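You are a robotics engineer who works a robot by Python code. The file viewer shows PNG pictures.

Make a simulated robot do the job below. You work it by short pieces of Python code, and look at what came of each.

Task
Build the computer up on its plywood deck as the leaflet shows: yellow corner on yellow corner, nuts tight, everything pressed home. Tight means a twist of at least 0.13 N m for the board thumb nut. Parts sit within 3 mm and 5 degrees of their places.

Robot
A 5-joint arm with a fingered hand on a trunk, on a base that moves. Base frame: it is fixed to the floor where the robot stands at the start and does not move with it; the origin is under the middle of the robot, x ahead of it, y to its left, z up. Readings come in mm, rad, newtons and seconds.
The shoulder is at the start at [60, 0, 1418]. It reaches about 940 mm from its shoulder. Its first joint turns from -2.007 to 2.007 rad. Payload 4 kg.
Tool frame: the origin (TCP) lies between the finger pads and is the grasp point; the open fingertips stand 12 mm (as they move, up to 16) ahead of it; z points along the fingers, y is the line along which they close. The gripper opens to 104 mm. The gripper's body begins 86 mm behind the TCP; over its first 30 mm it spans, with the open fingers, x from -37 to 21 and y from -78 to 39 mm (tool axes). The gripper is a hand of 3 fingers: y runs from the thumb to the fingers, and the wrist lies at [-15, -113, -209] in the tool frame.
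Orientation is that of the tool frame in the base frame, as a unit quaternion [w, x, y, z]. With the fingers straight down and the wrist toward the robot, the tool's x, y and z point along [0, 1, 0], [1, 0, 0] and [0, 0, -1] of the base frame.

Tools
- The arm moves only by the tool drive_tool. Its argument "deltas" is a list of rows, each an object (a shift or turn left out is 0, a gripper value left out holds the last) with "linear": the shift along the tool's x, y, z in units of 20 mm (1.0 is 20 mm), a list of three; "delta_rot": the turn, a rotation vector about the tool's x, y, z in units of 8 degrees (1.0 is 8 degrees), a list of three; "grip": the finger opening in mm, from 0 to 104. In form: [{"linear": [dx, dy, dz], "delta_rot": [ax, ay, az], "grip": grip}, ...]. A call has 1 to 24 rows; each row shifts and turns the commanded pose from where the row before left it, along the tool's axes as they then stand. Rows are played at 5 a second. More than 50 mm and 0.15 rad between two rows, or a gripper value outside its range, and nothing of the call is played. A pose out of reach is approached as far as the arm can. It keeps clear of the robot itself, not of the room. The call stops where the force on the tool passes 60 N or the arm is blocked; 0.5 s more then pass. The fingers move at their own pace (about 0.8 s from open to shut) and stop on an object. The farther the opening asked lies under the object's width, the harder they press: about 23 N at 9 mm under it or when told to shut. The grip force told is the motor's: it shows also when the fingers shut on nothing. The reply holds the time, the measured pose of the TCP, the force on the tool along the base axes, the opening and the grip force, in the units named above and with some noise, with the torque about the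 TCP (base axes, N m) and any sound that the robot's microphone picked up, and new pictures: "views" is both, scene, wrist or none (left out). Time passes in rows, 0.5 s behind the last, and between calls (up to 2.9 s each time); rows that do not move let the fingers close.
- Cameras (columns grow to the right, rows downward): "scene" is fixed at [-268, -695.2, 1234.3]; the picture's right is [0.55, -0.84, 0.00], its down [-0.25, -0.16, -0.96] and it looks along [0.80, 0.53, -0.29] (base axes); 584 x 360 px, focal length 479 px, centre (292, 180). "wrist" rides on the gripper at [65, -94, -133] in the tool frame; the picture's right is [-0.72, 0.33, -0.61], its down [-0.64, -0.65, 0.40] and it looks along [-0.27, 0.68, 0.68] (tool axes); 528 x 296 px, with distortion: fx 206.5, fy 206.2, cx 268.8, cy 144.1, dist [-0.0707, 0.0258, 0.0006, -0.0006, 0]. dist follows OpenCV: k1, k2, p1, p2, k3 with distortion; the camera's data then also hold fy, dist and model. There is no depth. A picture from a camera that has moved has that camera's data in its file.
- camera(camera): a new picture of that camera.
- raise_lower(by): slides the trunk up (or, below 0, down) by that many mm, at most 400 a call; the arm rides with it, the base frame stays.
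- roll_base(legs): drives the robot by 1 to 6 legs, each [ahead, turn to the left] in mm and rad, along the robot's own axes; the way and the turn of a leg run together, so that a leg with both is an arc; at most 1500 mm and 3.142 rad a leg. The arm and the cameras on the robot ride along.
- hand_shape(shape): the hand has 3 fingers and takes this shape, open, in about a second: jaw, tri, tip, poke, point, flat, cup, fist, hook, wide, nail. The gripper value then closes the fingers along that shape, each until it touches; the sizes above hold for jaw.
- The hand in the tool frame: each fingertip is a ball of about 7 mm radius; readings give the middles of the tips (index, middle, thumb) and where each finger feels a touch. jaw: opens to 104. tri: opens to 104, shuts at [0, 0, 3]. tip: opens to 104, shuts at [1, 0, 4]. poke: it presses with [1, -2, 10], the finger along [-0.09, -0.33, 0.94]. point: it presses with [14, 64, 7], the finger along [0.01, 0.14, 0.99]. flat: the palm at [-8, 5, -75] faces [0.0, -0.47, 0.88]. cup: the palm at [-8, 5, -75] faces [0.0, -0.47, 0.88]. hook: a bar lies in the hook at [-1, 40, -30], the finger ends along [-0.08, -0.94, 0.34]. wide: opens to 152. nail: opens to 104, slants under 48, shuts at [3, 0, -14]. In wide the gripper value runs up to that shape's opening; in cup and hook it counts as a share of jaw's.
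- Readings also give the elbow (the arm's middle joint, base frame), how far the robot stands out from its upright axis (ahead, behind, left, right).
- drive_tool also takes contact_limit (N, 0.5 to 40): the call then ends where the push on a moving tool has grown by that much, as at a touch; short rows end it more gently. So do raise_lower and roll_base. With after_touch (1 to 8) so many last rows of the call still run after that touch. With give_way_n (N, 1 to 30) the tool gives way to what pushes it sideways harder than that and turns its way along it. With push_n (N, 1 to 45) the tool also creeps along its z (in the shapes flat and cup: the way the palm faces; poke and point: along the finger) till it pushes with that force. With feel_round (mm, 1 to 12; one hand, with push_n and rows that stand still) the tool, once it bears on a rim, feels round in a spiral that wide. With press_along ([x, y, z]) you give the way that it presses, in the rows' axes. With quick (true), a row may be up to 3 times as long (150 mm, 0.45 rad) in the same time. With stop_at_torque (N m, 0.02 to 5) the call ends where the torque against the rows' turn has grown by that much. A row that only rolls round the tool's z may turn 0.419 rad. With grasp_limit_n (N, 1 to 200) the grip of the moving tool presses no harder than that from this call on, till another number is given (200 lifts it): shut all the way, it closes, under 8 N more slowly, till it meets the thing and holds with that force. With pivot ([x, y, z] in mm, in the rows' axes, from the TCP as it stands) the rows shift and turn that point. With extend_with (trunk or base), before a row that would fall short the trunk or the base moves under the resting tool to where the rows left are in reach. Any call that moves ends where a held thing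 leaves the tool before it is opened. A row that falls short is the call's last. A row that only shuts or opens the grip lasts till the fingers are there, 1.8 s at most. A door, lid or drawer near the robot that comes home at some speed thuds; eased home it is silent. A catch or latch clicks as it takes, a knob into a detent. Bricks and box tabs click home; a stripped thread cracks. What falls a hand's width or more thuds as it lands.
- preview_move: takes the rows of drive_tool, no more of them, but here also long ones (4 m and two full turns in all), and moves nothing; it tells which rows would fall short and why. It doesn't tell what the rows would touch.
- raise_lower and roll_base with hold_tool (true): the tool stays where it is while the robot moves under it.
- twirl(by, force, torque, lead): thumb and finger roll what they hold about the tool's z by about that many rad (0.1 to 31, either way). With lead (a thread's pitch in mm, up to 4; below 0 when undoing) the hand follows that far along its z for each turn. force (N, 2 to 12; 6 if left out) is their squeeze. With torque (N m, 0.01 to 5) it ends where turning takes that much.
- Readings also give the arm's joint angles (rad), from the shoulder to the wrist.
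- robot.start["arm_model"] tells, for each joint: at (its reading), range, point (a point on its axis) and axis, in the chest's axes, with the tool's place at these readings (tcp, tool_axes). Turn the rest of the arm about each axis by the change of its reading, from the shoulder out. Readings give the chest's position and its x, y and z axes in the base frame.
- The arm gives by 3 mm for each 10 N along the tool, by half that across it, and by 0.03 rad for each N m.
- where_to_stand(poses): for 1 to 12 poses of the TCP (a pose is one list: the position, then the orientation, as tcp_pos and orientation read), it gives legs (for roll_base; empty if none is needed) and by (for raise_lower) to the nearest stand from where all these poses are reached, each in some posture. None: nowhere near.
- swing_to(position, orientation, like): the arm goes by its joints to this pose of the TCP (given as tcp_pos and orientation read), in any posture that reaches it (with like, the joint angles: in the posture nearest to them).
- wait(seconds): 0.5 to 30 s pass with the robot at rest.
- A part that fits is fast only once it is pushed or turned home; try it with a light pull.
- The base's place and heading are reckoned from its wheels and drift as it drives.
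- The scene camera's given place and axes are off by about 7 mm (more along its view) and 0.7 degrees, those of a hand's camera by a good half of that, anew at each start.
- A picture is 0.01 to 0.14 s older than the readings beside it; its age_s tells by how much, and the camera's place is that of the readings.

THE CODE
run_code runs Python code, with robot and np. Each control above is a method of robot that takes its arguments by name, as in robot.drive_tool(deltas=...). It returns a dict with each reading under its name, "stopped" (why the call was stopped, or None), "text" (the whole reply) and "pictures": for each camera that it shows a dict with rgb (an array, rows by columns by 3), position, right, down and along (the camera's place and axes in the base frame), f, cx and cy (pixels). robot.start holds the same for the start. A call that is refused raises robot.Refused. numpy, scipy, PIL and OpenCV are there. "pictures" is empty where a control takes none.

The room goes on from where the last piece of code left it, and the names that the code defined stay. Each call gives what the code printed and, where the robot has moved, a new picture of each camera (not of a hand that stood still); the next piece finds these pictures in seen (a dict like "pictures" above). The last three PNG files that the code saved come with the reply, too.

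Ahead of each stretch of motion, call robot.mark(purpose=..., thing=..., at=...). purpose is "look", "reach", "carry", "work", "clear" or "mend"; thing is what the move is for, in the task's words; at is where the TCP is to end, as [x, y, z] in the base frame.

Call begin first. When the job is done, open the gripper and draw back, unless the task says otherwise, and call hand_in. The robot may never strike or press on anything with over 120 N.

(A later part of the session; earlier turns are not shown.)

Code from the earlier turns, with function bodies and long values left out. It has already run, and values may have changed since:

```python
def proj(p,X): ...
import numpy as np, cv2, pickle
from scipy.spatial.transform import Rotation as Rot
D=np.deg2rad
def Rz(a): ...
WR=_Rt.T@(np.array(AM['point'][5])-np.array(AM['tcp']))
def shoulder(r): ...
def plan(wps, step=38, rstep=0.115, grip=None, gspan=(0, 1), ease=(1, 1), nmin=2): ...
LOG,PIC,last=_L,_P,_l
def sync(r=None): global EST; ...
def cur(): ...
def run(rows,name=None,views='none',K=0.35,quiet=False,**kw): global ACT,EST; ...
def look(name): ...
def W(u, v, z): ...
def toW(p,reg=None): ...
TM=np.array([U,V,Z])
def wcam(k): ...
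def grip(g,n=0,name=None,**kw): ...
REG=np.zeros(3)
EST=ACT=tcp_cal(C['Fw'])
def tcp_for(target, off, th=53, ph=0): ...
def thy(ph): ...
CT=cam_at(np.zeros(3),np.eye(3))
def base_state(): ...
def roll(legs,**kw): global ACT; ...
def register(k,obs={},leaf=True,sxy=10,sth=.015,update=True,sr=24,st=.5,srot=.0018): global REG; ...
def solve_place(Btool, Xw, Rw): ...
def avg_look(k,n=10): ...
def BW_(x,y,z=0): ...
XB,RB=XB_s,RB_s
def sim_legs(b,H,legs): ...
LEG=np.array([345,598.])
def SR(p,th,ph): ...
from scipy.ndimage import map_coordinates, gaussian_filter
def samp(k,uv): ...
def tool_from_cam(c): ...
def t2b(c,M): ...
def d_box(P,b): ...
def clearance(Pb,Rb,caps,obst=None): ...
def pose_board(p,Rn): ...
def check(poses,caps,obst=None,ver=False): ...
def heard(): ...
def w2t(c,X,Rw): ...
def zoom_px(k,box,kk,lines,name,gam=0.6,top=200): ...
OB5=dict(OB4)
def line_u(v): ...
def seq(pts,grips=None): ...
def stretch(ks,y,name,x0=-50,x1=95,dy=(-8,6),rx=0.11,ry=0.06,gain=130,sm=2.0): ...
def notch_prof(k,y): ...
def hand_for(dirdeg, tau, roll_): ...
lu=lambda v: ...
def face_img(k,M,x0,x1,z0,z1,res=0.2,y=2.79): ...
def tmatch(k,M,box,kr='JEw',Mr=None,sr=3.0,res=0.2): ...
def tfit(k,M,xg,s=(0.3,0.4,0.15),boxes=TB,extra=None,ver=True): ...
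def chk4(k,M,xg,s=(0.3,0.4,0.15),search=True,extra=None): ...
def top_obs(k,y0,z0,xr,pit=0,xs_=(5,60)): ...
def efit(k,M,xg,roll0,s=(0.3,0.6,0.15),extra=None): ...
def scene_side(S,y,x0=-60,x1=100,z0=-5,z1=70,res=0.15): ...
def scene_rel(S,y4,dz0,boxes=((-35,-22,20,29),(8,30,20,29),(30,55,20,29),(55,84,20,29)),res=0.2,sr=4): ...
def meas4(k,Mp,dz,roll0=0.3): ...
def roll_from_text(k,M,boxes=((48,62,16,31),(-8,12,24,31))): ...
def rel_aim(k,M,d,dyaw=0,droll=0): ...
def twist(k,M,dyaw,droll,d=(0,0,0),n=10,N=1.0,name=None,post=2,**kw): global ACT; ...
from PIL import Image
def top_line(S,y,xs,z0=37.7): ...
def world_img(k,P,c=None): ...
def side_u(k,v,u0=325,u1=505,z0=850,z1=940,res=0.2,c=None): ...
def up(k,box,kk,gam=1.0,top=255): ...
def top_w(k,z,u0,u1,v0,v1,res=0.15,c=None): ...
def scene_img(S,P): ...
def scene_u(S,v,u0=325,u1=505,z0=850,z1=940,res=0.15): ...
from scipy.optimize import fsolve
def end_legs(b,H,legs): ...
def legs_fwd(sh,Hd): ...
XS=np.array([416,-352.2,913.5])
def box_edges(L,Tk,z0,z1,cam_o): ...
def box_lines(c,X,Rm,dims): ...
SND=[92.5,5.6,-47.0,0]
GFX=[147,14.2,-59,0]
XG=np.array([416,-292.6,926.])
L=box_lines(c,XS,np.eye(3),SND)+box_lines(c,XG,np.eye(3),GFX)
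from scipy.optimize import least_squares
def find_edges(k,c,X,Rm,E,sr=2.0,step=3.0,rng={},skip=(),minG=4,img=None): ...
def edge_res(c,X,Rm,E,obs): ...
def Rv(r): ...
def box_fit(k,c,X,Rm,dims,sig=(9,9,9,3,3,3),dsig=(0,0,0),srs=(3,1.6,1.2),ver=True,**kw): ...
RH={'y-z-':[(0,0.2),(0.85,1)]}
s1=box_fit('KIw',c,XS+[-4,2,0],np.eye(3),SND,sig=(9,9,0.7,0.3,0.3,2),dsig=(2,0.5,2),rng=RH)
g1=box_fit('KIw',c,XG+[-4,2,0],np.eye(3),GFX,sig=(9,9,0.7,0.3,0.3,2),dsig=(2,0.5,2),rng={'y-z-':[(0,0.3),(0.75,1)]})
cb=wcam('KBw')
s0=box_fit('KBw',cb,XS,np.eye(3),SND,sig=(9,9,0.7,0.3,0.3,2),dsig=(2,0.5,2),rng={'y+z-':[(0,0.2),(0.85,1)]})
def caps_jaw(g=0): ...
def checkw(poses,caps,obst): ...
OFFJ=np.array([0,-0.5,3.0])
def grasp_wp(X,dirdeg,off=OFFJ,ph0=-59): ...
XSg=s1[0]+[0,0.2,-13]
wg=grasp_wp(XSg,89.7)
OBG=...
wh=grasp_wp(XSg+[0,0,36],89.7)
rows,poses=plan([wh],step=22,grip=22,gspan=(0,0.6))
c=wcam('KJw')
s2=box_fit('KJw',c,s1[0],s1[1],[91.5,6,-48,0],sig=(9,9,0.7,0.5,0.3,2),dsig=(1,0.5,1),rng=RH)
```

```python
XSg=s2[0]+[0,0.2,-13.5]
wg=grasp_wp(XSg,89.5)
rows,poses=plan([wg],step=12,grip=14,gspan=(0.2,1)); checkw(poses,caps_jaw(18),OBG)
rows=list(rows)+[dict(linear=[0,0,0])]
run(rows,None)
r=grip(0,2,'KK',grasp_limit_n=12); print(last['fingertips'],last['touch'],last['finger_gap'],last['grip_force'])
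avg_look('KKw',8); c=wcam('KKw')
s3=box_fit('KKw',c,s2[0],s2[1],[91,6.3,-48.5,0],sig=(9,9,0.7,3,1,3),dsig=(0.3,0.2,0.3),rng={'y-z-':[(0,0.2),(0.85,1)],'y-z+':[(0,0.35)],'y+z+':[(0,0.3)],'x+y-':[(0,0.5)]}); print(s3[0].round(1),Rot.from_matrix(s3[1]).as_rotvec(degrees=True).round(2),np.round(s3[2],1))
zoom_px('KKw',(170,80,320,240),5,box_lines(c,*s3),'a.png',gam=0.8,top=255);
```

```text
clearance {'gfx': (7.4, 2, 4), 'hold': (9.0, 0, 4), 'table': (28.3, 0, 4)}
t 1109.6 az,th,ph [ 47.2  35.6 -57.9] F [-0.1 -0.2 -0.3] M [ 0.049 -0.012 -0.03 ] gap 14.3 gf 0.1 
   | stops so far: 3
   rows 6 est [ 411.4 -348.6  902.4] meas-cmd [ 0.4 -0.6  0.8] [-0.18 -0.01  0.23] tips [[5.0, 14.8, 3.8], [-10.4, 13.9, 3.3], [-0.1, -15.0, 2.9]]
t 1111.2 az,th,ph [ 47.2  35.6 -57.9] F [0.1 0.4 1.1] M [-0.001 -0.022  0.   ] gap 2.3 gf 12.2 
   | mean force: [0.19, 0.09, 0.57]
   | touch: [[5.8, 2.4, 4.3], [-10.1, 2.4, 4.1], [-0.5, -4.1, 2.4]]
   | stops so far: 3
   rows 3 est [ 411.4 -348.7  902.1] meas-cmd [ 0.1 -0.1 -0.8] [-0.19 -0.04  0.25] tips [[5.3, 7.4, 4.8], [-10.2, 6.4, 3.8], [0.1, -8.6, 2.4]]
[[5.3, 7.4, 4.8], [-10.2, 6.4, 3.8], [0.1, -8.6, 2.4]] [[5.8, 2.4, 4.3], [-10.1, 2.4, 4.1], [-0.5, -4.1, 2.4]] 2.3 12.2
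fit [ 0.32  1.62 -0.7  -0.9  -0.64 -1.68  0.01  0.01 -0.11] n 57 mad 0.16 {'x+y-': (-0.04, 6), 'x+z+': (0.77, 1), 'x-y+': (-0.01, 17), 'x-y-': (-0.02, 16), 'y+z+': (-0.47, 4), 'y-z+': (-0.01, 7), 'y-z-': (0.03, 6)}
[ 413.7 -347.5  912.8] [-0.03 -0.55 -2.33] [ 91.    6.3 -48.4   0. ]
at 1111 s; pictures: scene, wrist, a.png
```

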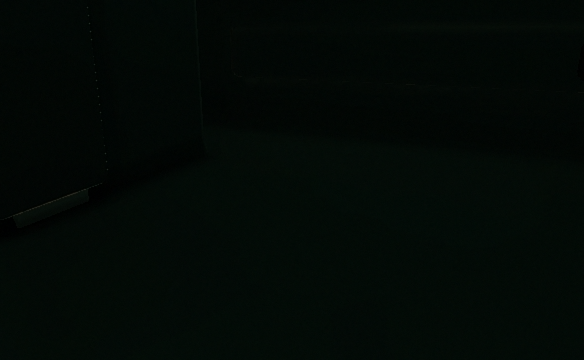

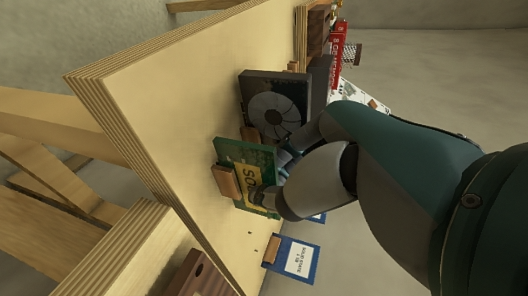

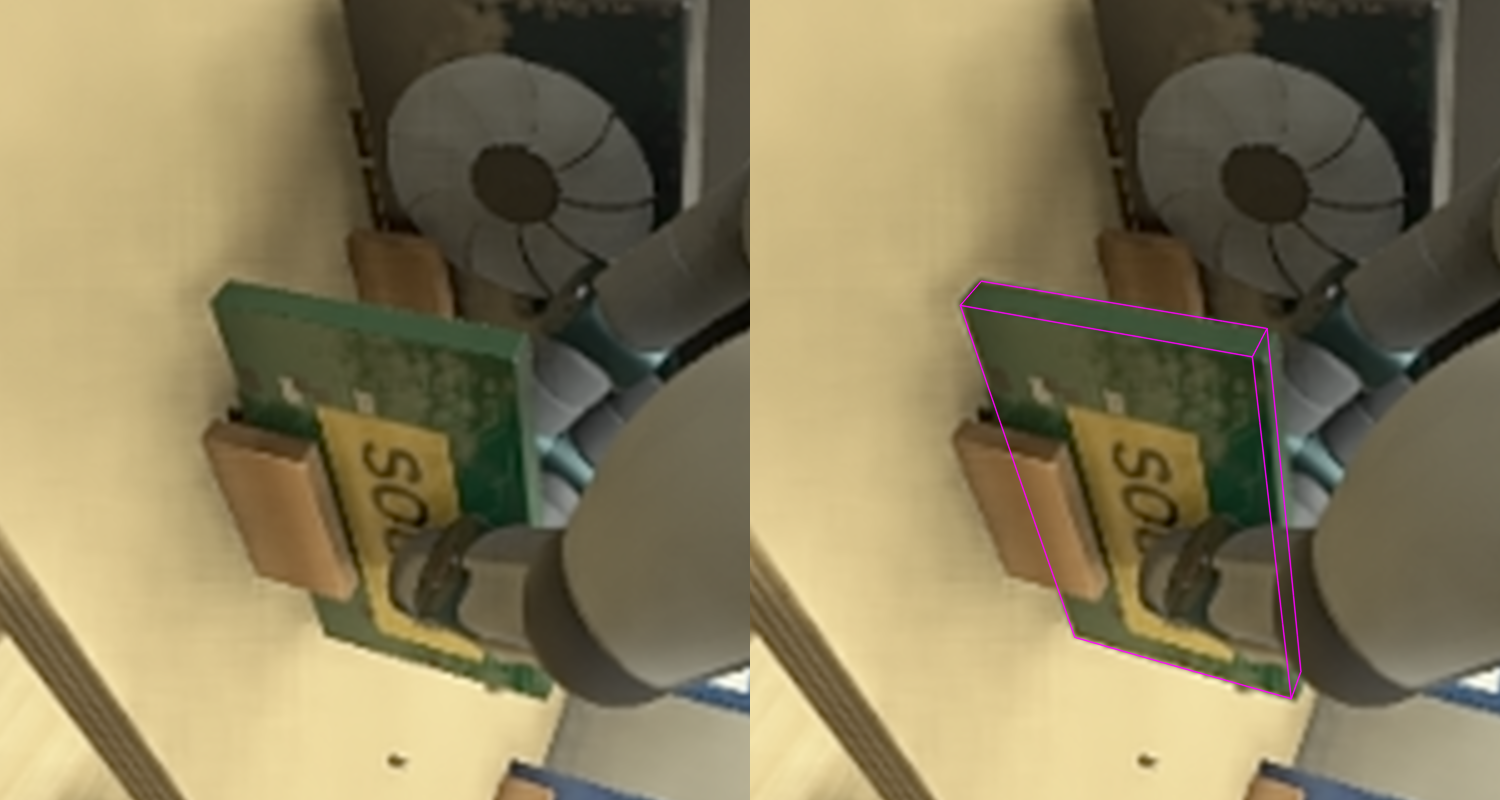

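```python
robot.mark(purpose='carry',thing='sound card',at=[float(x) for x in W(*BW_(-87.3,0,45))])
p,R,a=cur(); th0,ph0=np.rad2deg(a[1:])
pts=[(p+np.array([0,0,z]),th0,ph0) for z in (2,6,12,20,32,50,74,100,124,142,152,155)]
rows,poses=seq(pts,[0]*len(pts))
run(rows,'KL',grasp_limit_n=18); print(last['fingertips'],last['touch'],last['finger_gap'],last['grip_force'],heard())
avg_look('KLw',10); c=wcam('KLw')
Ms=w2t(wcam('KKw'),s3[0],s3[1])
Pw,Rw=tool_from_cam(c)
RS={'y-z+':[(0,0.42)],'y+z+':[(0,0.4)],'x+y-':[(0,0.55)],'y-z-':[(0,0.25),(0.75,1)]}
s4=box_fit('KLw',c,Pw+Rw@Ms[0],Rw@Ms[1],[91,6.3,-48.5,0],sig=(3,3,3,4,4,4),dsig=(0.01,0.01,0.01),rng=RS,skip=('x+z+',)); print(s4[0].round(1),Rot.from_matrix(s4[1]).as_rotvec(degrees=True).round(2),np.round(s4[2],1))
zoom_px('KLw',(180,110,300,240),6.5,box_lines(c,*s4),'a.png',gam=0.7,top=255);
```

```text
t 1114.1 az,th,ph [ 47.2  35.5 -57.9] F [-0.6 -0.4  0.2] M [-0.005 -0.013  0.01 ] gap 1.4 gf 17.9 
   | touch: [[6.4, 1.9, 3.5], [-11.1, 1.6, 4.8], [0.0, -4.1, 2.8]]
   | stops so far: 3
   rows 12 est [ 411.4 -348.6 1057. ] meas-cmd [-0.1  0.1 -0.3] [-0.1  -0.08  0.3 ] tips [[6.5, 5.8, 4.4], [-11.2, 7.4, 3.7], [0.1, -8.6, 2.4]]
[[6.5, 5.8, 4.4], [-11.2, 7.4, 3.7], [0.1, -8.6, 2.4]] [[6.4, 1.9, 3.5], [-11.1, 1.6, 4.8], [0.0, -4.1, 2.8]] 1.4 17.9 []
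fit [-1.56 -0.56  1.09 -2.44  0.5   0.81 -0.   -0.    0.  ] n 69 mad 0.18 {'x+y-': (0.01, 7), 'x-y+': (-0.23, 18), 'x-y-': (0.27, 18), 'y+z+': (0.14, 8), 'y-z+': (-0.11, 8), 'y-z-': (-0.05, 10)}
[ 412.  -347.9 1068.7] [-2.47  0.01 -1.59] [ 91.    6.3 -48.5   0. ]
at 1114 s; pictures: scene, wrist, a.png
```

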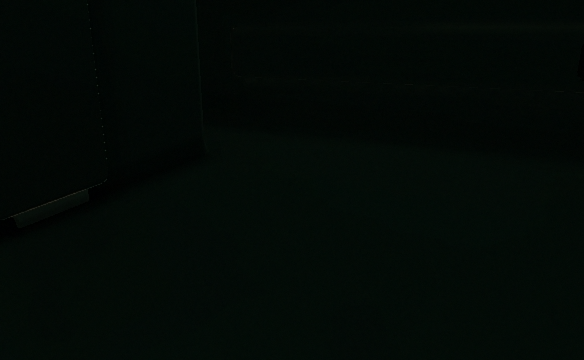

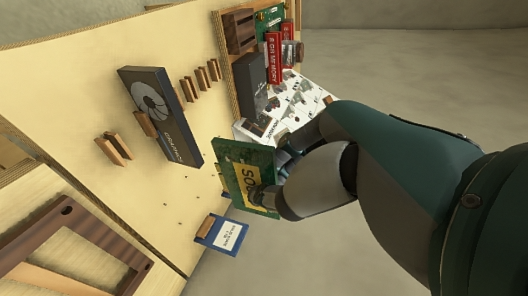

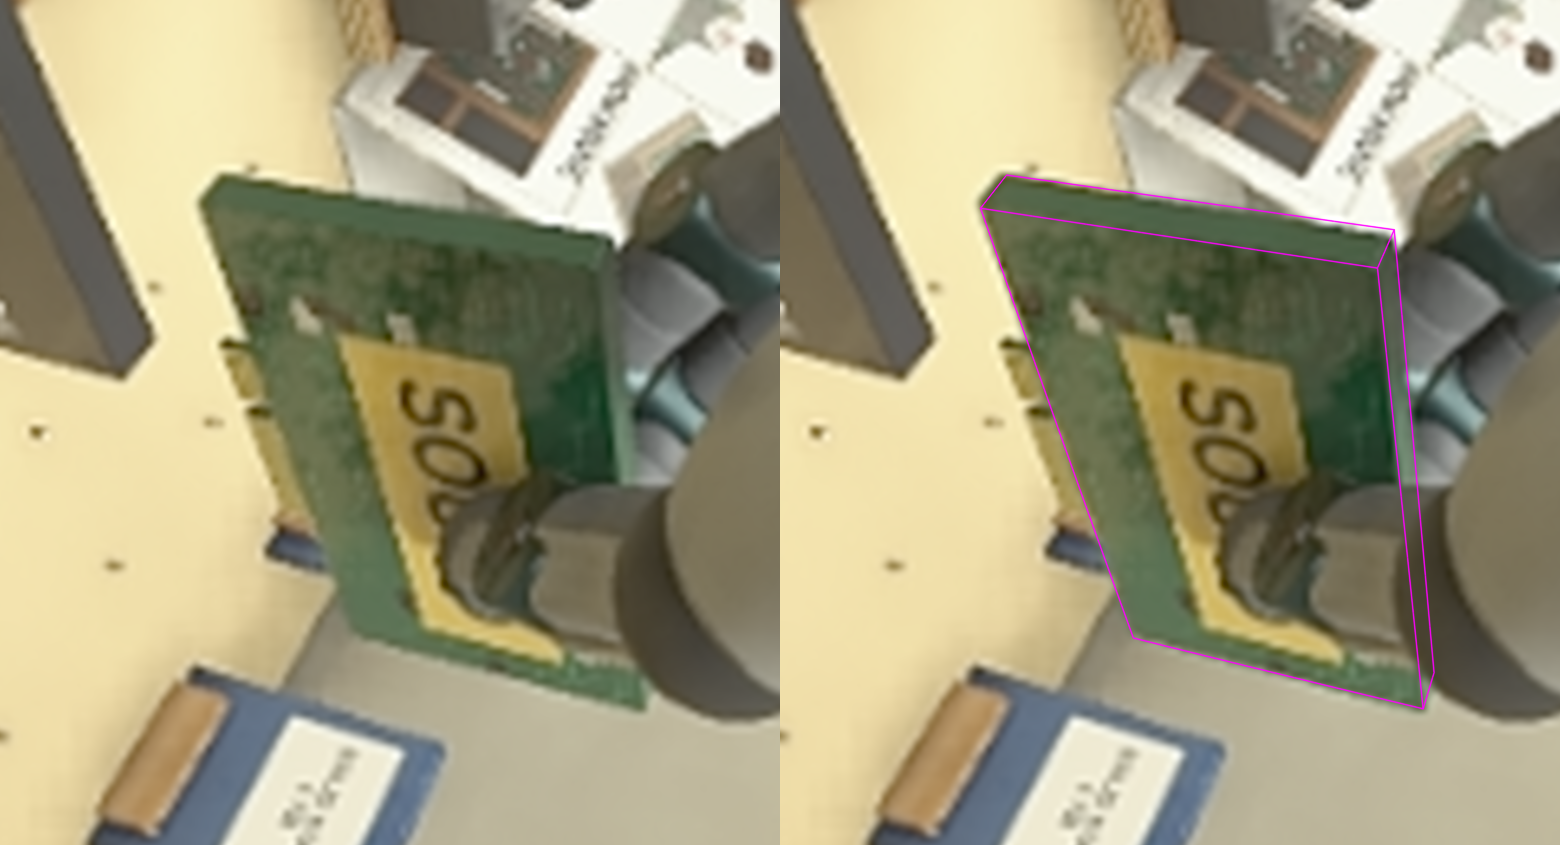

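```python
RS={'y-z+':[(0,0.42),(0.93,1)],'y+z+':[(0,0.42)],'x+y-':[(0,1)],'y-z-':[(0,1)]}
s5=(s4[0]+[1,0,0],s4[1],[91,6.3,-48.5,0])
for it in range(2):
    s5=box_fit('KLw',c,s5[0],s5[1],s5[2],sig=(3,3,3,4,4,4),dsig=(0.3,0.3,0.3),rng=RS,skip=('x+z+',),srs=(2,1.2,1.0),step=2); print(s5[0].round(1),Rot.from_matrix(s5[1]).as_rotvec(degrees=True).round(2),np.round(s5[2],1))
zoom_px('KLw',(180,110,300,240),6.5,box_lines(c,*s5),'a.png',gam=0.7,top=255);
def obj_img(k,c,X,Rm,y,xs,zs):
    gx,gz=np.meshgrid(xs,zs); return world_img(k,X+np.stack([gx,0*gx+y,gz],-1)@Rm.T,c)
def grid_on(I,xs,zs,dx=10,dz=10):
    I=np.clip(I,0,255).astype(np.uint8).copy()
    for x in np.arange(np.ceil(xs.min()/dx)*dx,xs.max(),dx):
        for z in np.arange(np.ceil(zs.min()/dz)*dz,zs.max(),dz):
            cv2.drawMarker(I,(int(round((x-xs[0])/(xs[1]-xs[0]))),int(round((z-zs[0])/(zs[1]-zs[0])))),(255,0,255),cv2.MARKER_CROSS,11 if x==0 else 5,1)
    return I
xs=np.arange(-52,52,0.1); zs=np.arange(5,-62,-0.1)
A=grid_on(obj_img('KLw',c,s5[0],s5[1],-3.1,xs,zs),xs,zs); zs2=np.arange(-42,-62,-0.1)
B=grid_on(obj_img('KLw',c,s5[0],s5[1],-0.8,xs,zs2),xs,zs2,5,5)
Image.fromarray(np.vstack([A,B])).save('b.png')
print('cam in obj',s5[1].T@(c['position']-s5[0]))
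```

```text
fit [-0.44 -0.1   0.26  1.32 -0.7  -0.55 -0.03 -0.35  1.4 ] n 140 mad 0.11 {'x+y-': (-0.01, 21), 'x-y+': (-0.04, 28), 'x-y-': (0.06, 29), 'x-z+': (0.09, 1), 'x-z-': (0.46, 1), 'y+z+': (0.15, 13), 'y-z+': (-0.07, 14), 'y-z-': (-0.02, 33)}
[ 412.6 -348.  1069. ] [-1.16 -0.71 -2.12] [ 91.    6.  -49.9   0. ]
fit [ 0.01  0.    0.01  0.06 -0.04 -0.03 -0.02 -0.02  0.03] n 140 mad 0.11 {'x+y-': (-0.0, 21), 'x-y+': (-0.03, 28), 'x-y-': (0.05, 29), 'x-z+': (0.1, 1), 'x-z-': (0.46, 1), 'y+z+': (0.16, 13), 'y-z+': (-0.08, 14), 'y-z-': (-0.02, 33)}
[ 412.6 -348.  1069. ] [-1.1  -0.76 -2.15] [ 91.    5.9 -49.9   0. ]
cam in obj [-140.623 -101.488   41.373]
at 1114 s; pictures: a.png, b.png
```

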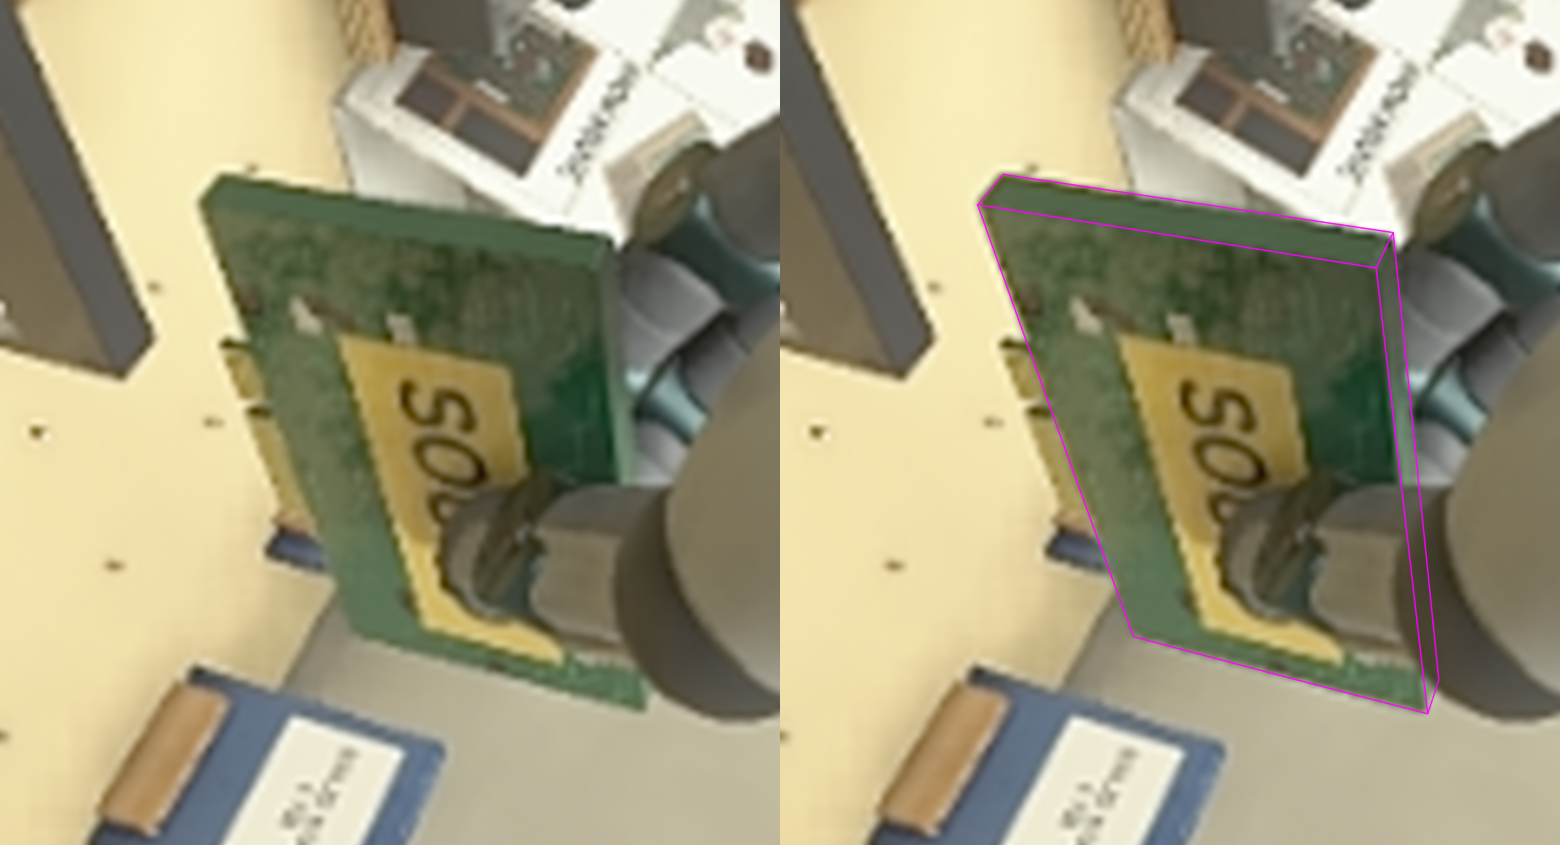

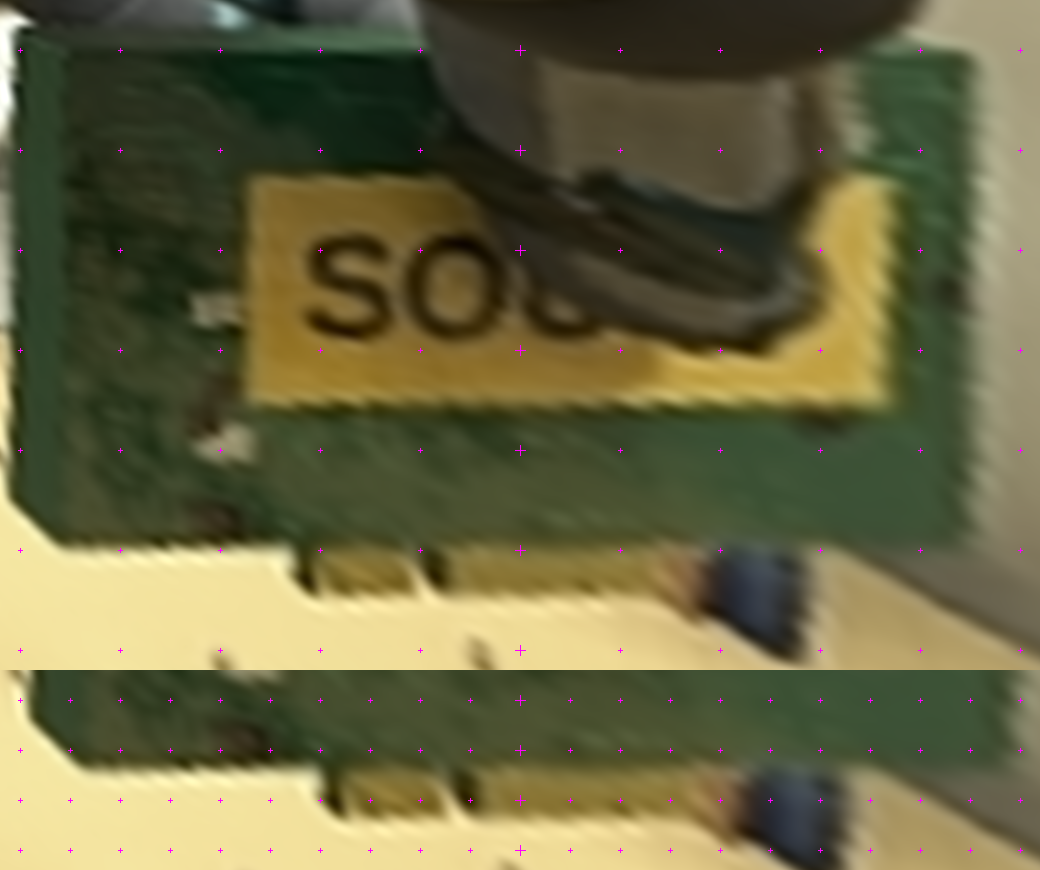

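```python
Ms=w2t(c,s5[0],s5[1]); print(Ms[0],'\n',Ms[1])
for t in ([6.4,1.9,3.5],[-11.1,1.6,4.8],[0,-4.1,2.8],[6,6.8,4],[-11,6.8,4],[0,-8.6,2.5]): print(t,(Ms[1].T@(np.array(t)-Ms[0])).round(1))
Rc=RB@Rz(D(-90))
Xc=BW_(-87.3,0,8.7+50)
out=solve_place(Ms,Xc,Rc); print(toW(out[0]),out[1:])
al_p=out[3]; Rt=Rc@Ms[1].T; Pw_=Xc-Rt@Ms[0]; wr=Pw_+Rt@WR
for us in (5,12): print(us, wr[1]-(wr[0]-us)*np.tan(D(al_p)))
```

```text
[-9.15   0.593 -7.862] 
 [[-0.734 -0.009 -0.679]
 [-0.029  0.999  0.018]
 [ 0.679  0.033 -0.733]]
[6.4, 1.9, 3.5] [ -3.7   1.5 -18.9]
[-11.1, 1.6, 4.8] [10.   1.4 -7.9]
[0, -4.1, 2.8] [  0.7  -4.4 -14.1]
[6, 6.8, 4] [ -3.2   6.5 -18.9]
[-11, 6.8, 4] [ 9.2  6.6 -7.3]
[0, -8.6, 2.5] [  0.6  -8.9 -14. ]
[359.743 150.939 941.305] (np.float64(35.09456090140124), np.float64(-56.15678109745264), np.float64(-42.68805891640473), np.float64(867.6047923512727), np.float64(-3320.398407852924))
5 506.60431195144236
12 500.1475984740063
at 1114 s; pictures: none, as the robot has not moved
```

```python
sc=0.988; Ms=(CT['position']+sc*(Ms[0]-CT['position']),Ms[1]); SND=[90,5.9,-49.3,0]
REG_KH=REG.copy(); b0=toW(shoulder(last)); register('KCw'); print(b0,toW(shoulder(last)),REG_KH,REG)
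print('card by KC registration',toW(Rz(REG_KH[2])@TM.T@s2[0]+np.r_[REG_KH[:2],0]) , s2[0])
def legs_back(sh,Hd):
    b,H=base_state(); t=D(Hd)-H
    def f(x):
        e,H1=end_legs(b,H,[[x[0],t],[x[1],0]]); return e+60*np.array([np.cos(H1),np.sin(H1)])-np.array(sh)
    x=fsolve(f,[-300,-900]); return [[x[0],t],[x[1],0]]
legs=legs_back((8,503),-93.5); print(legs)
P,_=sim_legs(*base_state(),legs); print(np.linalg.norm(P-[345,-340],axis=1).min(),np.linalg.norm(P-LEG,axis=1).min(),P[:,0].min())
```

```text
reg KCw leaf 48 drift [ 0. -0.] 0.0 extra [-0.4   0.28  0.27] [1.9 2.3 0.2] rms 0.05 []
   tcp [516.7  88.8 988.8] shoulder [  50.3 -715.3 1357.7] H -57.4
[  44.607 -710.253 1357.7  ] [  50.33  -715.349 1357.7  ] [21.097 -6.815  0.012] [22.858 -1.642  0.005]
card by KC registration [ 416.324 -351.445  913.43 ] [ 413.331 -349.116  913.43 ]
[[np.float64(-267.26963366739824), np.float64(-0.6300027391043035)], [np.float64(-974.9547939077692), 0]]
387.8502047160005 335.18123509409236 -48.64717025060307
at 1114 s; pictures: none, as the robot has not moved
```

```python
roll(legs); print(last['stopped'],heard())
look('KM'); avg_look('KMw',8); c=wcam('KMw'); Pw,Rw=tool_from_cam(c)
print(last['fingertips'],last['touch'])
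def card_fit(k,M,dims,rng,c=None,sig=(1,0.4,1,3,3,3),**kw):
    c=c or wcam(k); Pw,Rw=tool_from_cam(c)
    s=box_fit(k,c,Pw+Rw@M[0],Rw@M[1],dims,sig=sig,dsig=(0.001,0.001,0.001),rng=rng,skip=('x+z+','x-z+','x-z-'),srs=(1.6,1.1,1.0),step=2,**kw)
    return w2t(c,s[0],s[1]),s
Ms2,s=card_fit('KMw',Ms,SND,RS)
zoom_px('KMw',(180,110,300,240),6.5,box_lines(c,*s),'a.png',gam=0.7,top=255);
```

```text
t 1120.7 az,th,ph [ 10.2  35.5 -57.7] F [ 0.4 -0.8  0.1] M [0.018 0.008 0.01 ] gap 0.6 gf 17.9 
   | touch: [[6.7, 1.5, 3.8], [-11.6, 1.9, 3.2], [0.8, -4.1, 3.1]]
   | stops so far: 3
   base [ 25.1 557.9] H -94.73 shoulder [  20.   498.1 1357.7] tcp [ 530.5  567.5 1056.6] [286.0, 286.0, 531.0, 326.0]
None []
[[6.5, 5.8, 4.4], [-9.9, 7.1, 4.4], [1.4, -8.7, 3.4]] [[6.7, 1.5, 3.8], [-11.6, 1.9, 3.2], [0.8, -4.1, 3.1]]
fit [-0.   -0.29 -0.07 -1.03  1.93  0.46  0.   -0.    0.  ] n 136 mad 0.12 {'x+y-': (-0.01, 21), 'x-y+': (-0.09, 29), 'x-y-': (0.13, 28), 'y+z+': (-0.12, 12), 'y-z+': (0.05, 14), 'y-z-': (-0.01, 32)}
at 1121 s; pictures: scene, wrist, a.png
```

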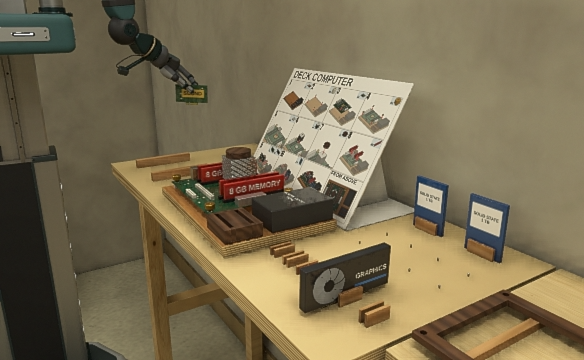

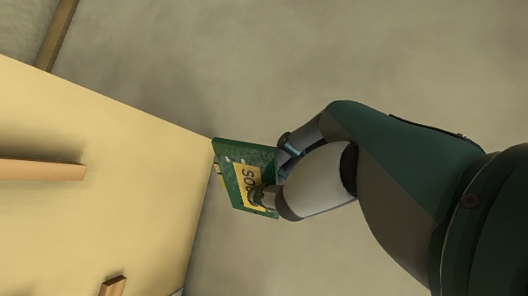

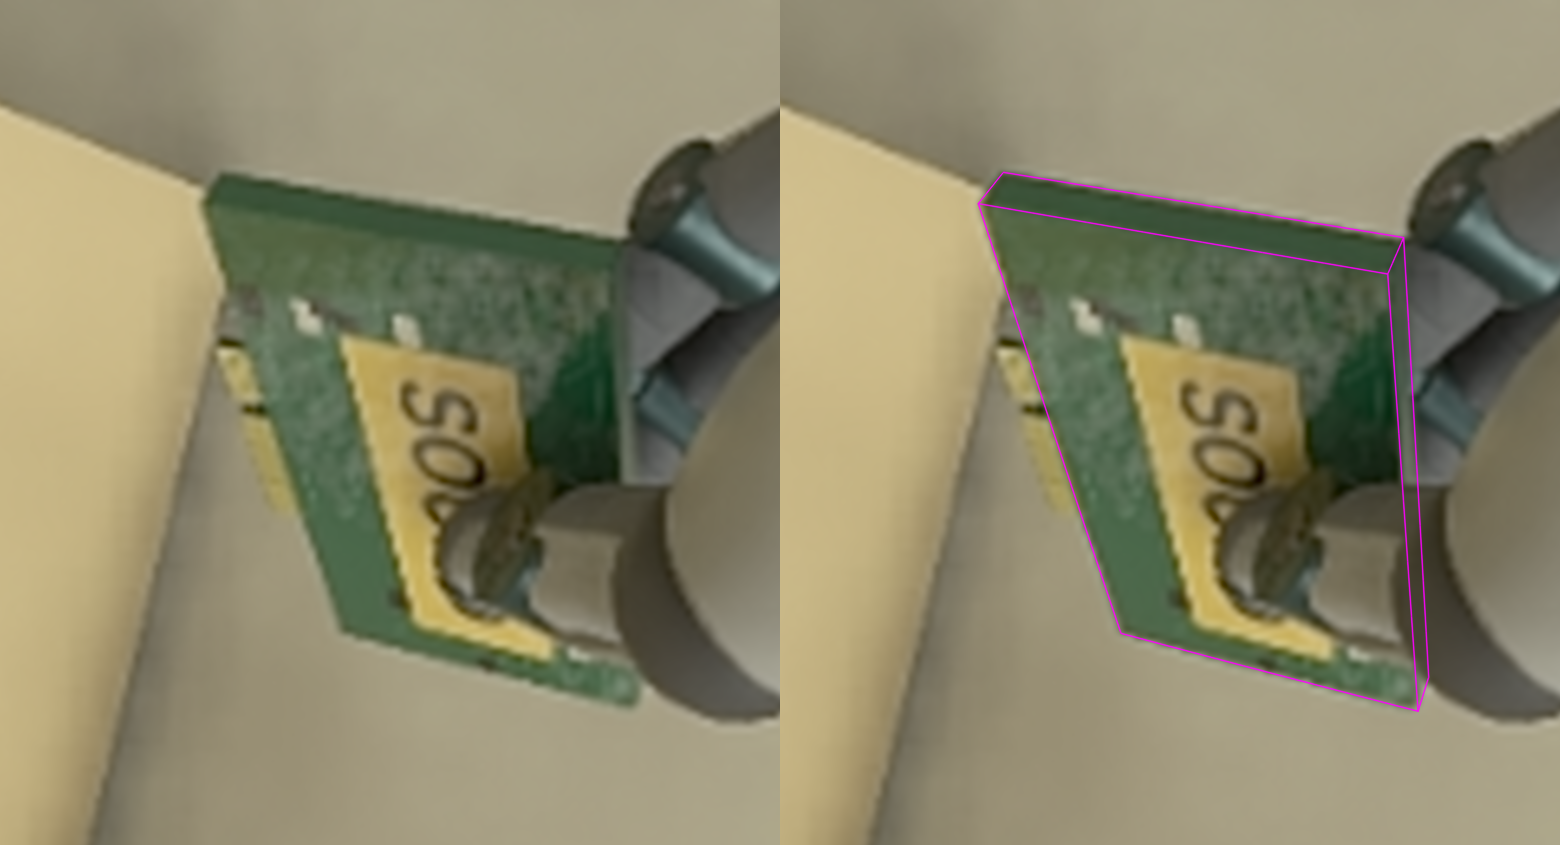

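```python
Ms=Ms2
out=solve_place(Ms,Xc,Rc); print(toW(out[0]),out[1:])
def card_pose(p,th,ph,M,Q=None):
    """card's top centre and axes in the board frame for a tool pose"""
    Pb,Rb=pose_board(p,SR(p,th,ph)); return Pb+Rb@M[0],Rb@M[1]
def ceul(Rb_):
    """roll (about the card's length), pitch, yaw relative to the slot's axes"""
    return Rot.from_matrix(Rz(D(-90)).T@Rb_).as_rotvec(degrees=True)
def card_wp(M,pt,tgt,roll_=0,yaw=0,x0=None):
    def f(x):
        X_,R_=card_pose(x[:3],x[3],x[4],M); e=ceul(R_); return np.r_[X_+R_@np.array(pt)-np.array(tgt),e[0]-roll_,e[2]-yaw]
    x=least_squares(f,np.r_[W(*BW_(*tgt))+[0,0,45],35,-57] if x0 is None else x0,diff_step=1e-4).x
    X_,R_=card_pose(x[:3],x[3],x[4],M); print('card',X_.round(1),ceul(R_).round(2),'th,ph',x[3:].round(1)); return (x[:3],x[3],x[4])
TABS=np.array([0,0,-56.3])
wh=card_wp(Ms,TABS,(-87.3,0,8.7+25))
p,R,a=cur()
w1=(W(440,380,1045),wh[1],wh[2]); w2=(wh[0]+W(8,45,0)-W(0,0,0)+[0,0,45],wh[1],wh[2])
rows,poses=plan([w1,w2,wh],step=30)
def caps_card(M,dims,tab=7):
    L,Tk,z0,z1=dims; return [(tuple(M[0]+M[1]@[-L/2,0,z]),tuple(M[0]+M[1]@[L/2,0,z]),Tk/2) for z in (z1,z0/2,z0,z0-tab)]
OB6=dict(OB5); OB6['stick4']=lambda P:d_box(P,(-45,89,-56,-50,0,38)); OB6['board']=lambda P:d_box(P,(-95,95,-115,115,-5,0)); OB6['nutFL']=lambda P:d_box(P,(-95,-75,94,114,0,14.4))
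check(poses,caps_jaw(4),OB6); check(poses,caps_card(Ms,SND),OB6); print(len(rows))
run(rows,'KN'); avg_look('KNw',10); print(last['fingertips'],last['finger_gap'])
register('KNw'); ACT=EST
```

```text
[361.363 148.738 940.915] (np.float64(33.06191568005127), np.float64(-57.12409619898529), np.float64(-43.686963126652685), np.float64(4.5784715339752875), np.float64(-5.888151166675308))
card [-87.3  -0.8  90. ] [-0.    0.86  0.  ] th,ph [ 33.6 -56.3]
clearance {'sink': (51.9, 2, 17), 'fan': (51.7, 2, 17), 'port': (87.9, 2, 17), 'leaf': (200.8, 3, 7), 'stick1': (54.7, 1, 17), 'stick2': (67.5, 2, 17), 'pwr': (109.3, 3, 17), 'psu': (140.0, 3, 17), 'stick3': (74.5, 3, 17), 'stick4': (59.2, 3, 17), 'board': (63.4, 0, 17), 'nutFL': (97.0, 8, 17)}
clearance {'sink': (61.1, 3, 12), 'fan': (66.8, 3, 13), 'port': (53.6, 3, 15), 'leaf': (164.7, 3, 6), 'stick1': (40.2, 3, 16), 'stick2': (44.8, 3, 15), 'pwr': (74.8, 3, 17), 'psu': (109.2, 3, 17), 'stick3': (47.9, 2, 17), 'stick4': (39.6, 3, 17), 'board': (30.1, 3, 17), 'nutFL': (48.3, 3, 16)}
18
t 1123.2 az,th,ph [-19.   33.4 -56.1] F [-0.4 -0.3 -0.1] M [ 0.013 -0.005  0.   ] gap 0.6 gf 17.6 
   | touch: [[7.1, 2.0, 3.9], [-10.9, 2.0, 3.9], [1.2, -4.1, 2.8]]
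   | out of reach, approached as far as the arm can: row 10 (row 10: the arm would meet the robot's body; short by 15.0 mm and 0.035 rad)
   | stops so far: 3
   rows 18 est [ 421.   337.9 1041.6] meas-cmd [ 58.8 190.1  69.4] [ 0.04 -0.35 24.17] tips [[6.5, 5.8, 4.4], [-9.9, 7.1, 4.4], [1.4, -8.7, 3.4]]
[[6.5, 5.8, 4.4], [-9.9, 7.1, 4.4], [1.4, -8.7, 3.4]] 0.6
reg KNw leaf 24 drift [-5.9 -1.1] 0.23 extra [ 0.01 -0.01  0.01] [-0.  -0.3 -0.6] rms 0.1 []
   tcp [ 426.   337.3 1041.6] shoulder [  25.6  499.1 1357.7] H -94.93
at 1123 s; pictures: scene, wrist
```

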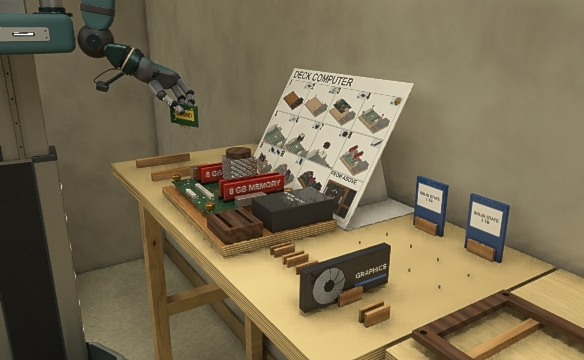

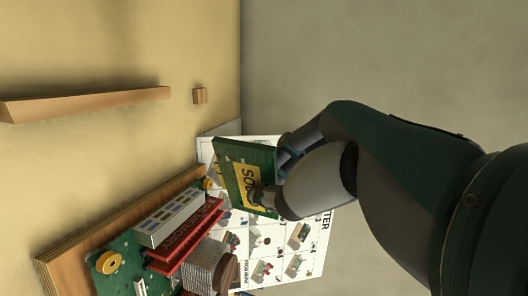

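```python
sync(); ACT=EST
wh=card_wp(Ms,TABS,(-87.3,0,8.7+25))
w1=(W(412,275,1015),wh[1],wh[2]); w2=(W(378,195,995),wh[1],wh[2])
rows,poses=plan([w1,w2,wh],step=28)
check(poses,caps_jaw(4),OB6); check(poses,caps_card(Ms,SND),OB6); print(len(rows))
print(robot.preview_move(deltas=rows)['text'])
wl=card_wp(Ms,TABS,(-87.3,0,-12))
rows2,_=plan([w1,w2,wh,wl],step=38); print(robot.preview_move(deltas=rows2)['text'])
```

```text
card [-87.3  -0.   90. ] [-0.    0.01 -0.  ] th,ph [ 33.1 -57.1]
clearance {'sink': (51.8, 2, 9), 'fan': (51.9, 2, 9), 'port': (68.2, 0, 5), 'leaf': (196.9, 0, 1), 'stick1': (49.9, 0, 6), 'stick2': (54.4, 0, 5), 'pwr': (109.9, 3, 9), 'psu': (140.7, 3, 9), 'stick3': (75.1, 3, 9), 'stick4': (59.8, 3, 9), 'board': (63.4, 0, 9), 'nutFL': (83.2, 0, 5)}
clearance {'sink': (42.9, 3, 4), 'fan': (54.4, 3, 4), 'port': (36.7, 3, 5), 'leaf': (179.4, 3, 0), 'stick1': (25.8, 3, 4), 'stick2': (26.8, 3, 4), 'pwr': (75.0, 3, 9), 'psu': (109.2, 3, 9), 'stick3': (47.9, 3, 9), 'stick4': (38.5, 3, 8), 'board': (30.7, 3, 9), 'nutFL': (38.2, 3, 7)}
10
every row is in reach
fingertips at the last pose, as now bent (base frame): [[415.0, -4.0, 966.0], [411.0, -15.0, 978.0], [400.0, -1.0, 970.0]]
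card [-87.3  -0.   44.3] [-0.    0.01 -0.  ] th,ph [ 33.1 -57.1]
every row is in reach
fingertips at the last pose, as now bent (base frame): [[415.0, -4.0, 920.0], [411.0, -15.0, 932.0], [400.0, -1.0, 924.0]]
at 1123 s; pictures: scene, wrist
```

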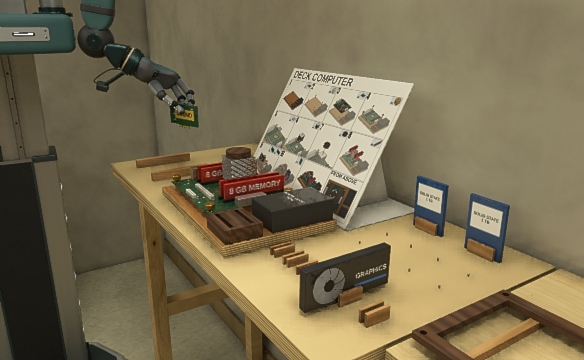

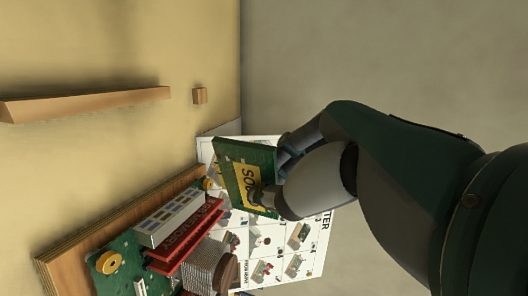

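```python
run(rows,'KO'); avg_look('KOw',12); print(last['fingertips'],last['finger_gap'])
register('KOw'); ACT=EST
c=wcam('KOw')
Ms2,s=card_fit('KOw',Ms,SND,RS)
def slot_lines(c,xc,hl,gl,z=8.7,hw=4.2,gw=1.3):
    L=[]
    for w_,l_ in ((hw,hl),(gw,gl)):
        L.append(proj(c,np.array([BW_(xc+a*w_,b*l_,z) for a,b in ((-1,-1),(-1,1),(1,1),(1,-1),(-1,-1))])))
    return L
zoom_px('KOw',(140,100,290,240),5.2,box_lines(c,*s)+slot_lines(c,-87.3,22.5,18.7)+slot_lines(c,-58.2,46.5,43),'a.png',gam=0.9,top=255);
```

```text
t 1125.7 az,th,ph [-43.8  33.1 -57.3] F [ 0.3 -0.3 -0.6] M [ 0.035 -0.007 -0.01 ] gap 2.2 gf 17.7 
   | touch: [[8.1, 1.5, 2.8], [-10.0, 3.3, 3.9], [1.7, -4.4, 3.0]]
   | stops so far: 3
   rows 10 est [361.  148.  972.2] meas-cmd [-0.9 -2.1  0. ] [-0.06  0.3   0.05] tips [[8.9, 5.4, 2.6], [-9.3, 7.8, 3.6], [1.4, -8.7, 3.4]]
[[8.9, 5.4, 2.6], [-9.3, 7.8, 3.6], [1.4, -8.7, 3.4]] 2.2
reg KOw leaf 41 drift [-0.1  0.8] 0.03 extra [-0.02 -0.    0.01] [0.2 0.6 1.2] rms 0.05 []
   tcp [360.9 147.  972.2] shoulder [  25.5  497.8 1357.7] H -94.96
fit [ 0.77  0.41 -0.46 -1.41  0.86  1.03 -0.    0.   -0.  ] n 116 mad 0.27 {'x+y-': (-0.07, 19), 'x-y+': (0.08, 29), 'x-y-': (-0.09, 15), 'y+z+': (-0.09, 12), 'y-z+': (0.03, 13), 'y-z-': (0.02, 28)}
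at 1126 s; pictures: scene, wrist, a.png
```

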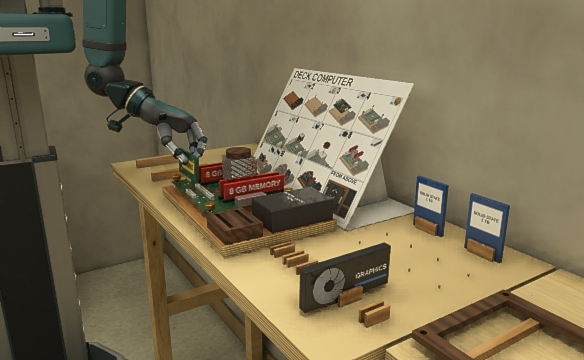

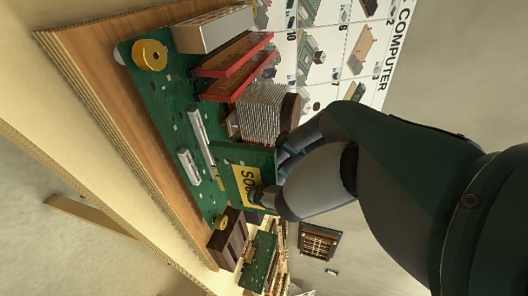

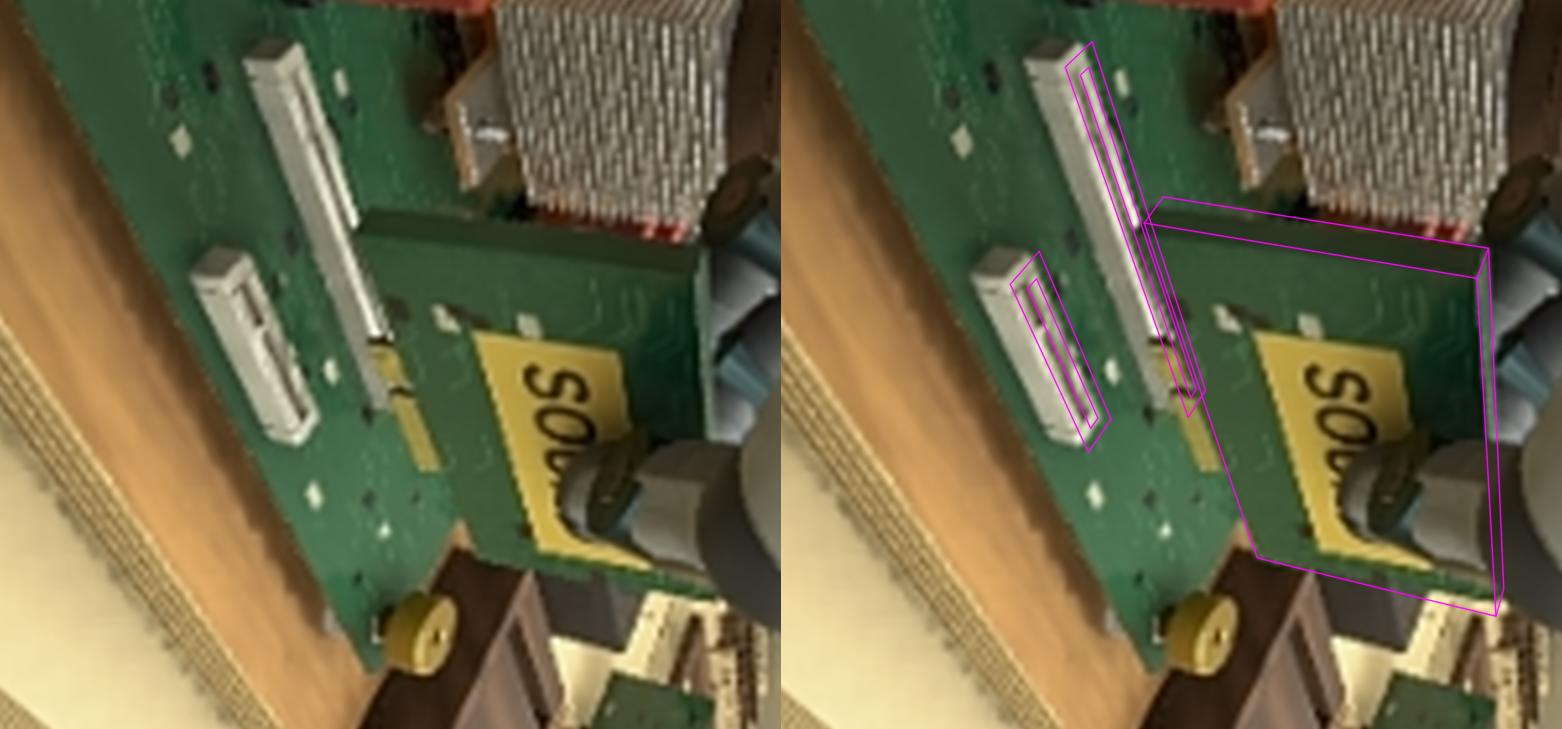

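```python
def gen_fit(k,c,X,Rm,Efun,x0=None,sig=(3,3,3,4,4,4),srs=(3,1.6,1.1),ver=True,extra=None,**kw):
    """pose fit for a set of edges Efun(params); extra: (start values, sigmas) of shape parameters"""
    e0,es=(np.zeros(0),np.zeros(0)) if extra is None else map(np.array,extra)
    x=np.zeros(6+len(e0)); sg=np.maximum(np.r_[sig,es],1e-4)
    def st(x): return X+Rm@x[:3],Rm@Rv(x[3:6]),Efun(e0+x[6:])
    for sr in srs:
        X1,R1,E=st(x); obs=find_edges(k,c,X1,R1,E,sr,**kw)
        def f(x):
            X1,R1,E=st(x); return np.r_[edge_res(c,X1,R1,E,obs),0.25*x/sg]
        s=least_squares(f,x,loss='cauchy',f_scale=0.3 if sr<2 else 1.0,x_scale=np.minimum(sg,1)); x=s.x
    r=s.fun[:len(obs)]; X1,R1,E=st(x)
    if ver: print('fit',x.round(2),'n',len(r),'mad',np.median(np.abs(r)).round(2),{n:(round(float(np.median([r[i] for i,o in enumerate(obs) if o[0]==n])),2),sum(o[0]==n for o in obs)) for n in sorted(set(o[0] for o in obs))})
    return X1,R1,e0+x[6:]
def seg(a,b,sil=True): return (np.array(a,float),np.array(b,float),sil)
def E_snd(p):
    lx0,lx1,lz0,lz1,tx0,tx1,tz=p if len(p) else PSND; y=-2.95; H=-49.3
    return {'nearF':seg((-45,y,0),(-45,y,H),False),'nearB':seg((-45,-y,0),(-45,-y,H)),'far':seg((45,y,-1),(45,y,H)),'bot':seg((-45,y,H),(45,y,H)),
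      'topF':seg((-45,y,0),(-8,y,0),False),'topB':seg((-45,-y,0),(-8,-y,0)),
      'lL':seg((lx0,y,lz0),(lx0,y,lz1)),'lR':seg((lx1,y,lz0-1),(lx1,y,lz1)),'lT':seg((lx0,y,lz0),(-8,y,lz0)),'lB':seg((lx0,y,lz1),(lx1,y,lz1)),
      'tabB':seg((tx0,-0.8,tz),(tx1,-0.8,tz)),'tabR':seg((tx1,-0.8,-50),(tx1,-0.8,tz-1))}
def E_lines(c,X,Rm,E): return [proj(c,X+np.linspace(a,b,6)@Rm.T) for a,b,s in E.values()]
PSND=[-27,37,-12.5,-35.3,-17.6,17.6,-56]
for k,M0 in (('KLw',w2t(wcam('KLw'),s5[0],s5[1])),('KMw',Ms)):
    c=wcam(k); Pw,Rw=tool_from_cam(c)
    M0=(M0[0] if k=='KMw' else CT['position']+sc*(M0[0]-CT['position']),M0[1])
    o=gen_fit(k,c,Pw+Rw@M0[0],Rw@M0[1],E_snd,extra=(PSND,[1,1,1,1,0.01,1,1]),srs=(1.6,1.1),step=2); print(o[2].round(2))
    if k=='KMw': PSND=list(o[2])
c=wcam('KOw'); Pw,Rw=tool_from_cam(c)
o=gen_fit('KOw',c,Pw+Rw@Ms[0],Rw@Ms[1],E_snd,srs=(3.5,2.5,1.6,1.1),step=2,sig=(3,1,3,5,5,5))
MsO=w2t(c,o[0],o[1]); print(MsO[0],Ms[0])
zoom_px('KOw',(140,100,290,240),5.2,E_lines(c,o[0],o[1],E_snd([])),'a.png',gam=0.9,top=255);
Xb_,Rb_=t2b(c,MsO); print(Xb_,ceul(Rb_),Xb_+Rb_@[0,0,PSND[-1]])
```

```text
fit [ 0.12  0.06 -0.05 -0.03  0.11  0.07  0.13 -0.38 -0.03  0.28 -0.   -1.23 -0.07] n 198 mad 0.1 {'bot': (-0.04, 33), 'far': (0.01, 20), 'lB': (-0.01, 21), 'lL': (0.0, 11), 'lR': (-0.0, 8), 'lT': (-0.01, 6), 'nearB': (0.06, 28), 'nearF': (-0.08, 29), 'tabB': (-0.01, 11), 'tabR': (-0.07, 1), 'topB': (0.1, 15), 'topF': (-0.13, 15)}
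[-26.87  36.62 -12.53 -35.02 -17.6   16.37 -56.07]
fit [-0.09 -0.13  0.04  0.09  0.04  0.04  0.03 -0.47  0.16  0.47  0.   -0.    0.36] n 195 mad 0.1 {'bot': (-0.0, 32), 'far': (0.01, 21), 'lB': (0.01, 21), 'lL': (-0.04, 11), 'lR': (0.0, 8), 'lT': (0.03, 5), 'nearB': (0.1, 29), 'nearF': (-0.11, 29), 'tabB': (0.01, 11), 'topB': (-0.11, 14), 'topF': (0.03, 14)}
[-26.97  36.53 -12.34 -34.83 -17.6   17.6  -55.64]
fit [-0.12  1.44 -0.52 -4.69  0.45  2.52] n 196 mad 0.16 {'bot': (-0.05, 30), 'far': (0.08, 21), 'lB': (0.03, 20), 'lL': (0.06, 12), 'lR': (-0.09, 8), 'lT': (0.15, 5), 'nearB': (0.12, 30), 'nearF': (-0.08, 31), 'tabB': (-0.12, 10), 'tabR': (0.25, 1), 'topB': (0.16, 14), 'topF': (-0.09, 14)}
[-7.726  0.566 -9.031] [-8.188 -0.856 -9.376]
[-86.236  -1.649  89.413] [-4.82   0.414  2.502] [-90.918  -1.35   33.972]
at 1126 s; pictures: a.png
```

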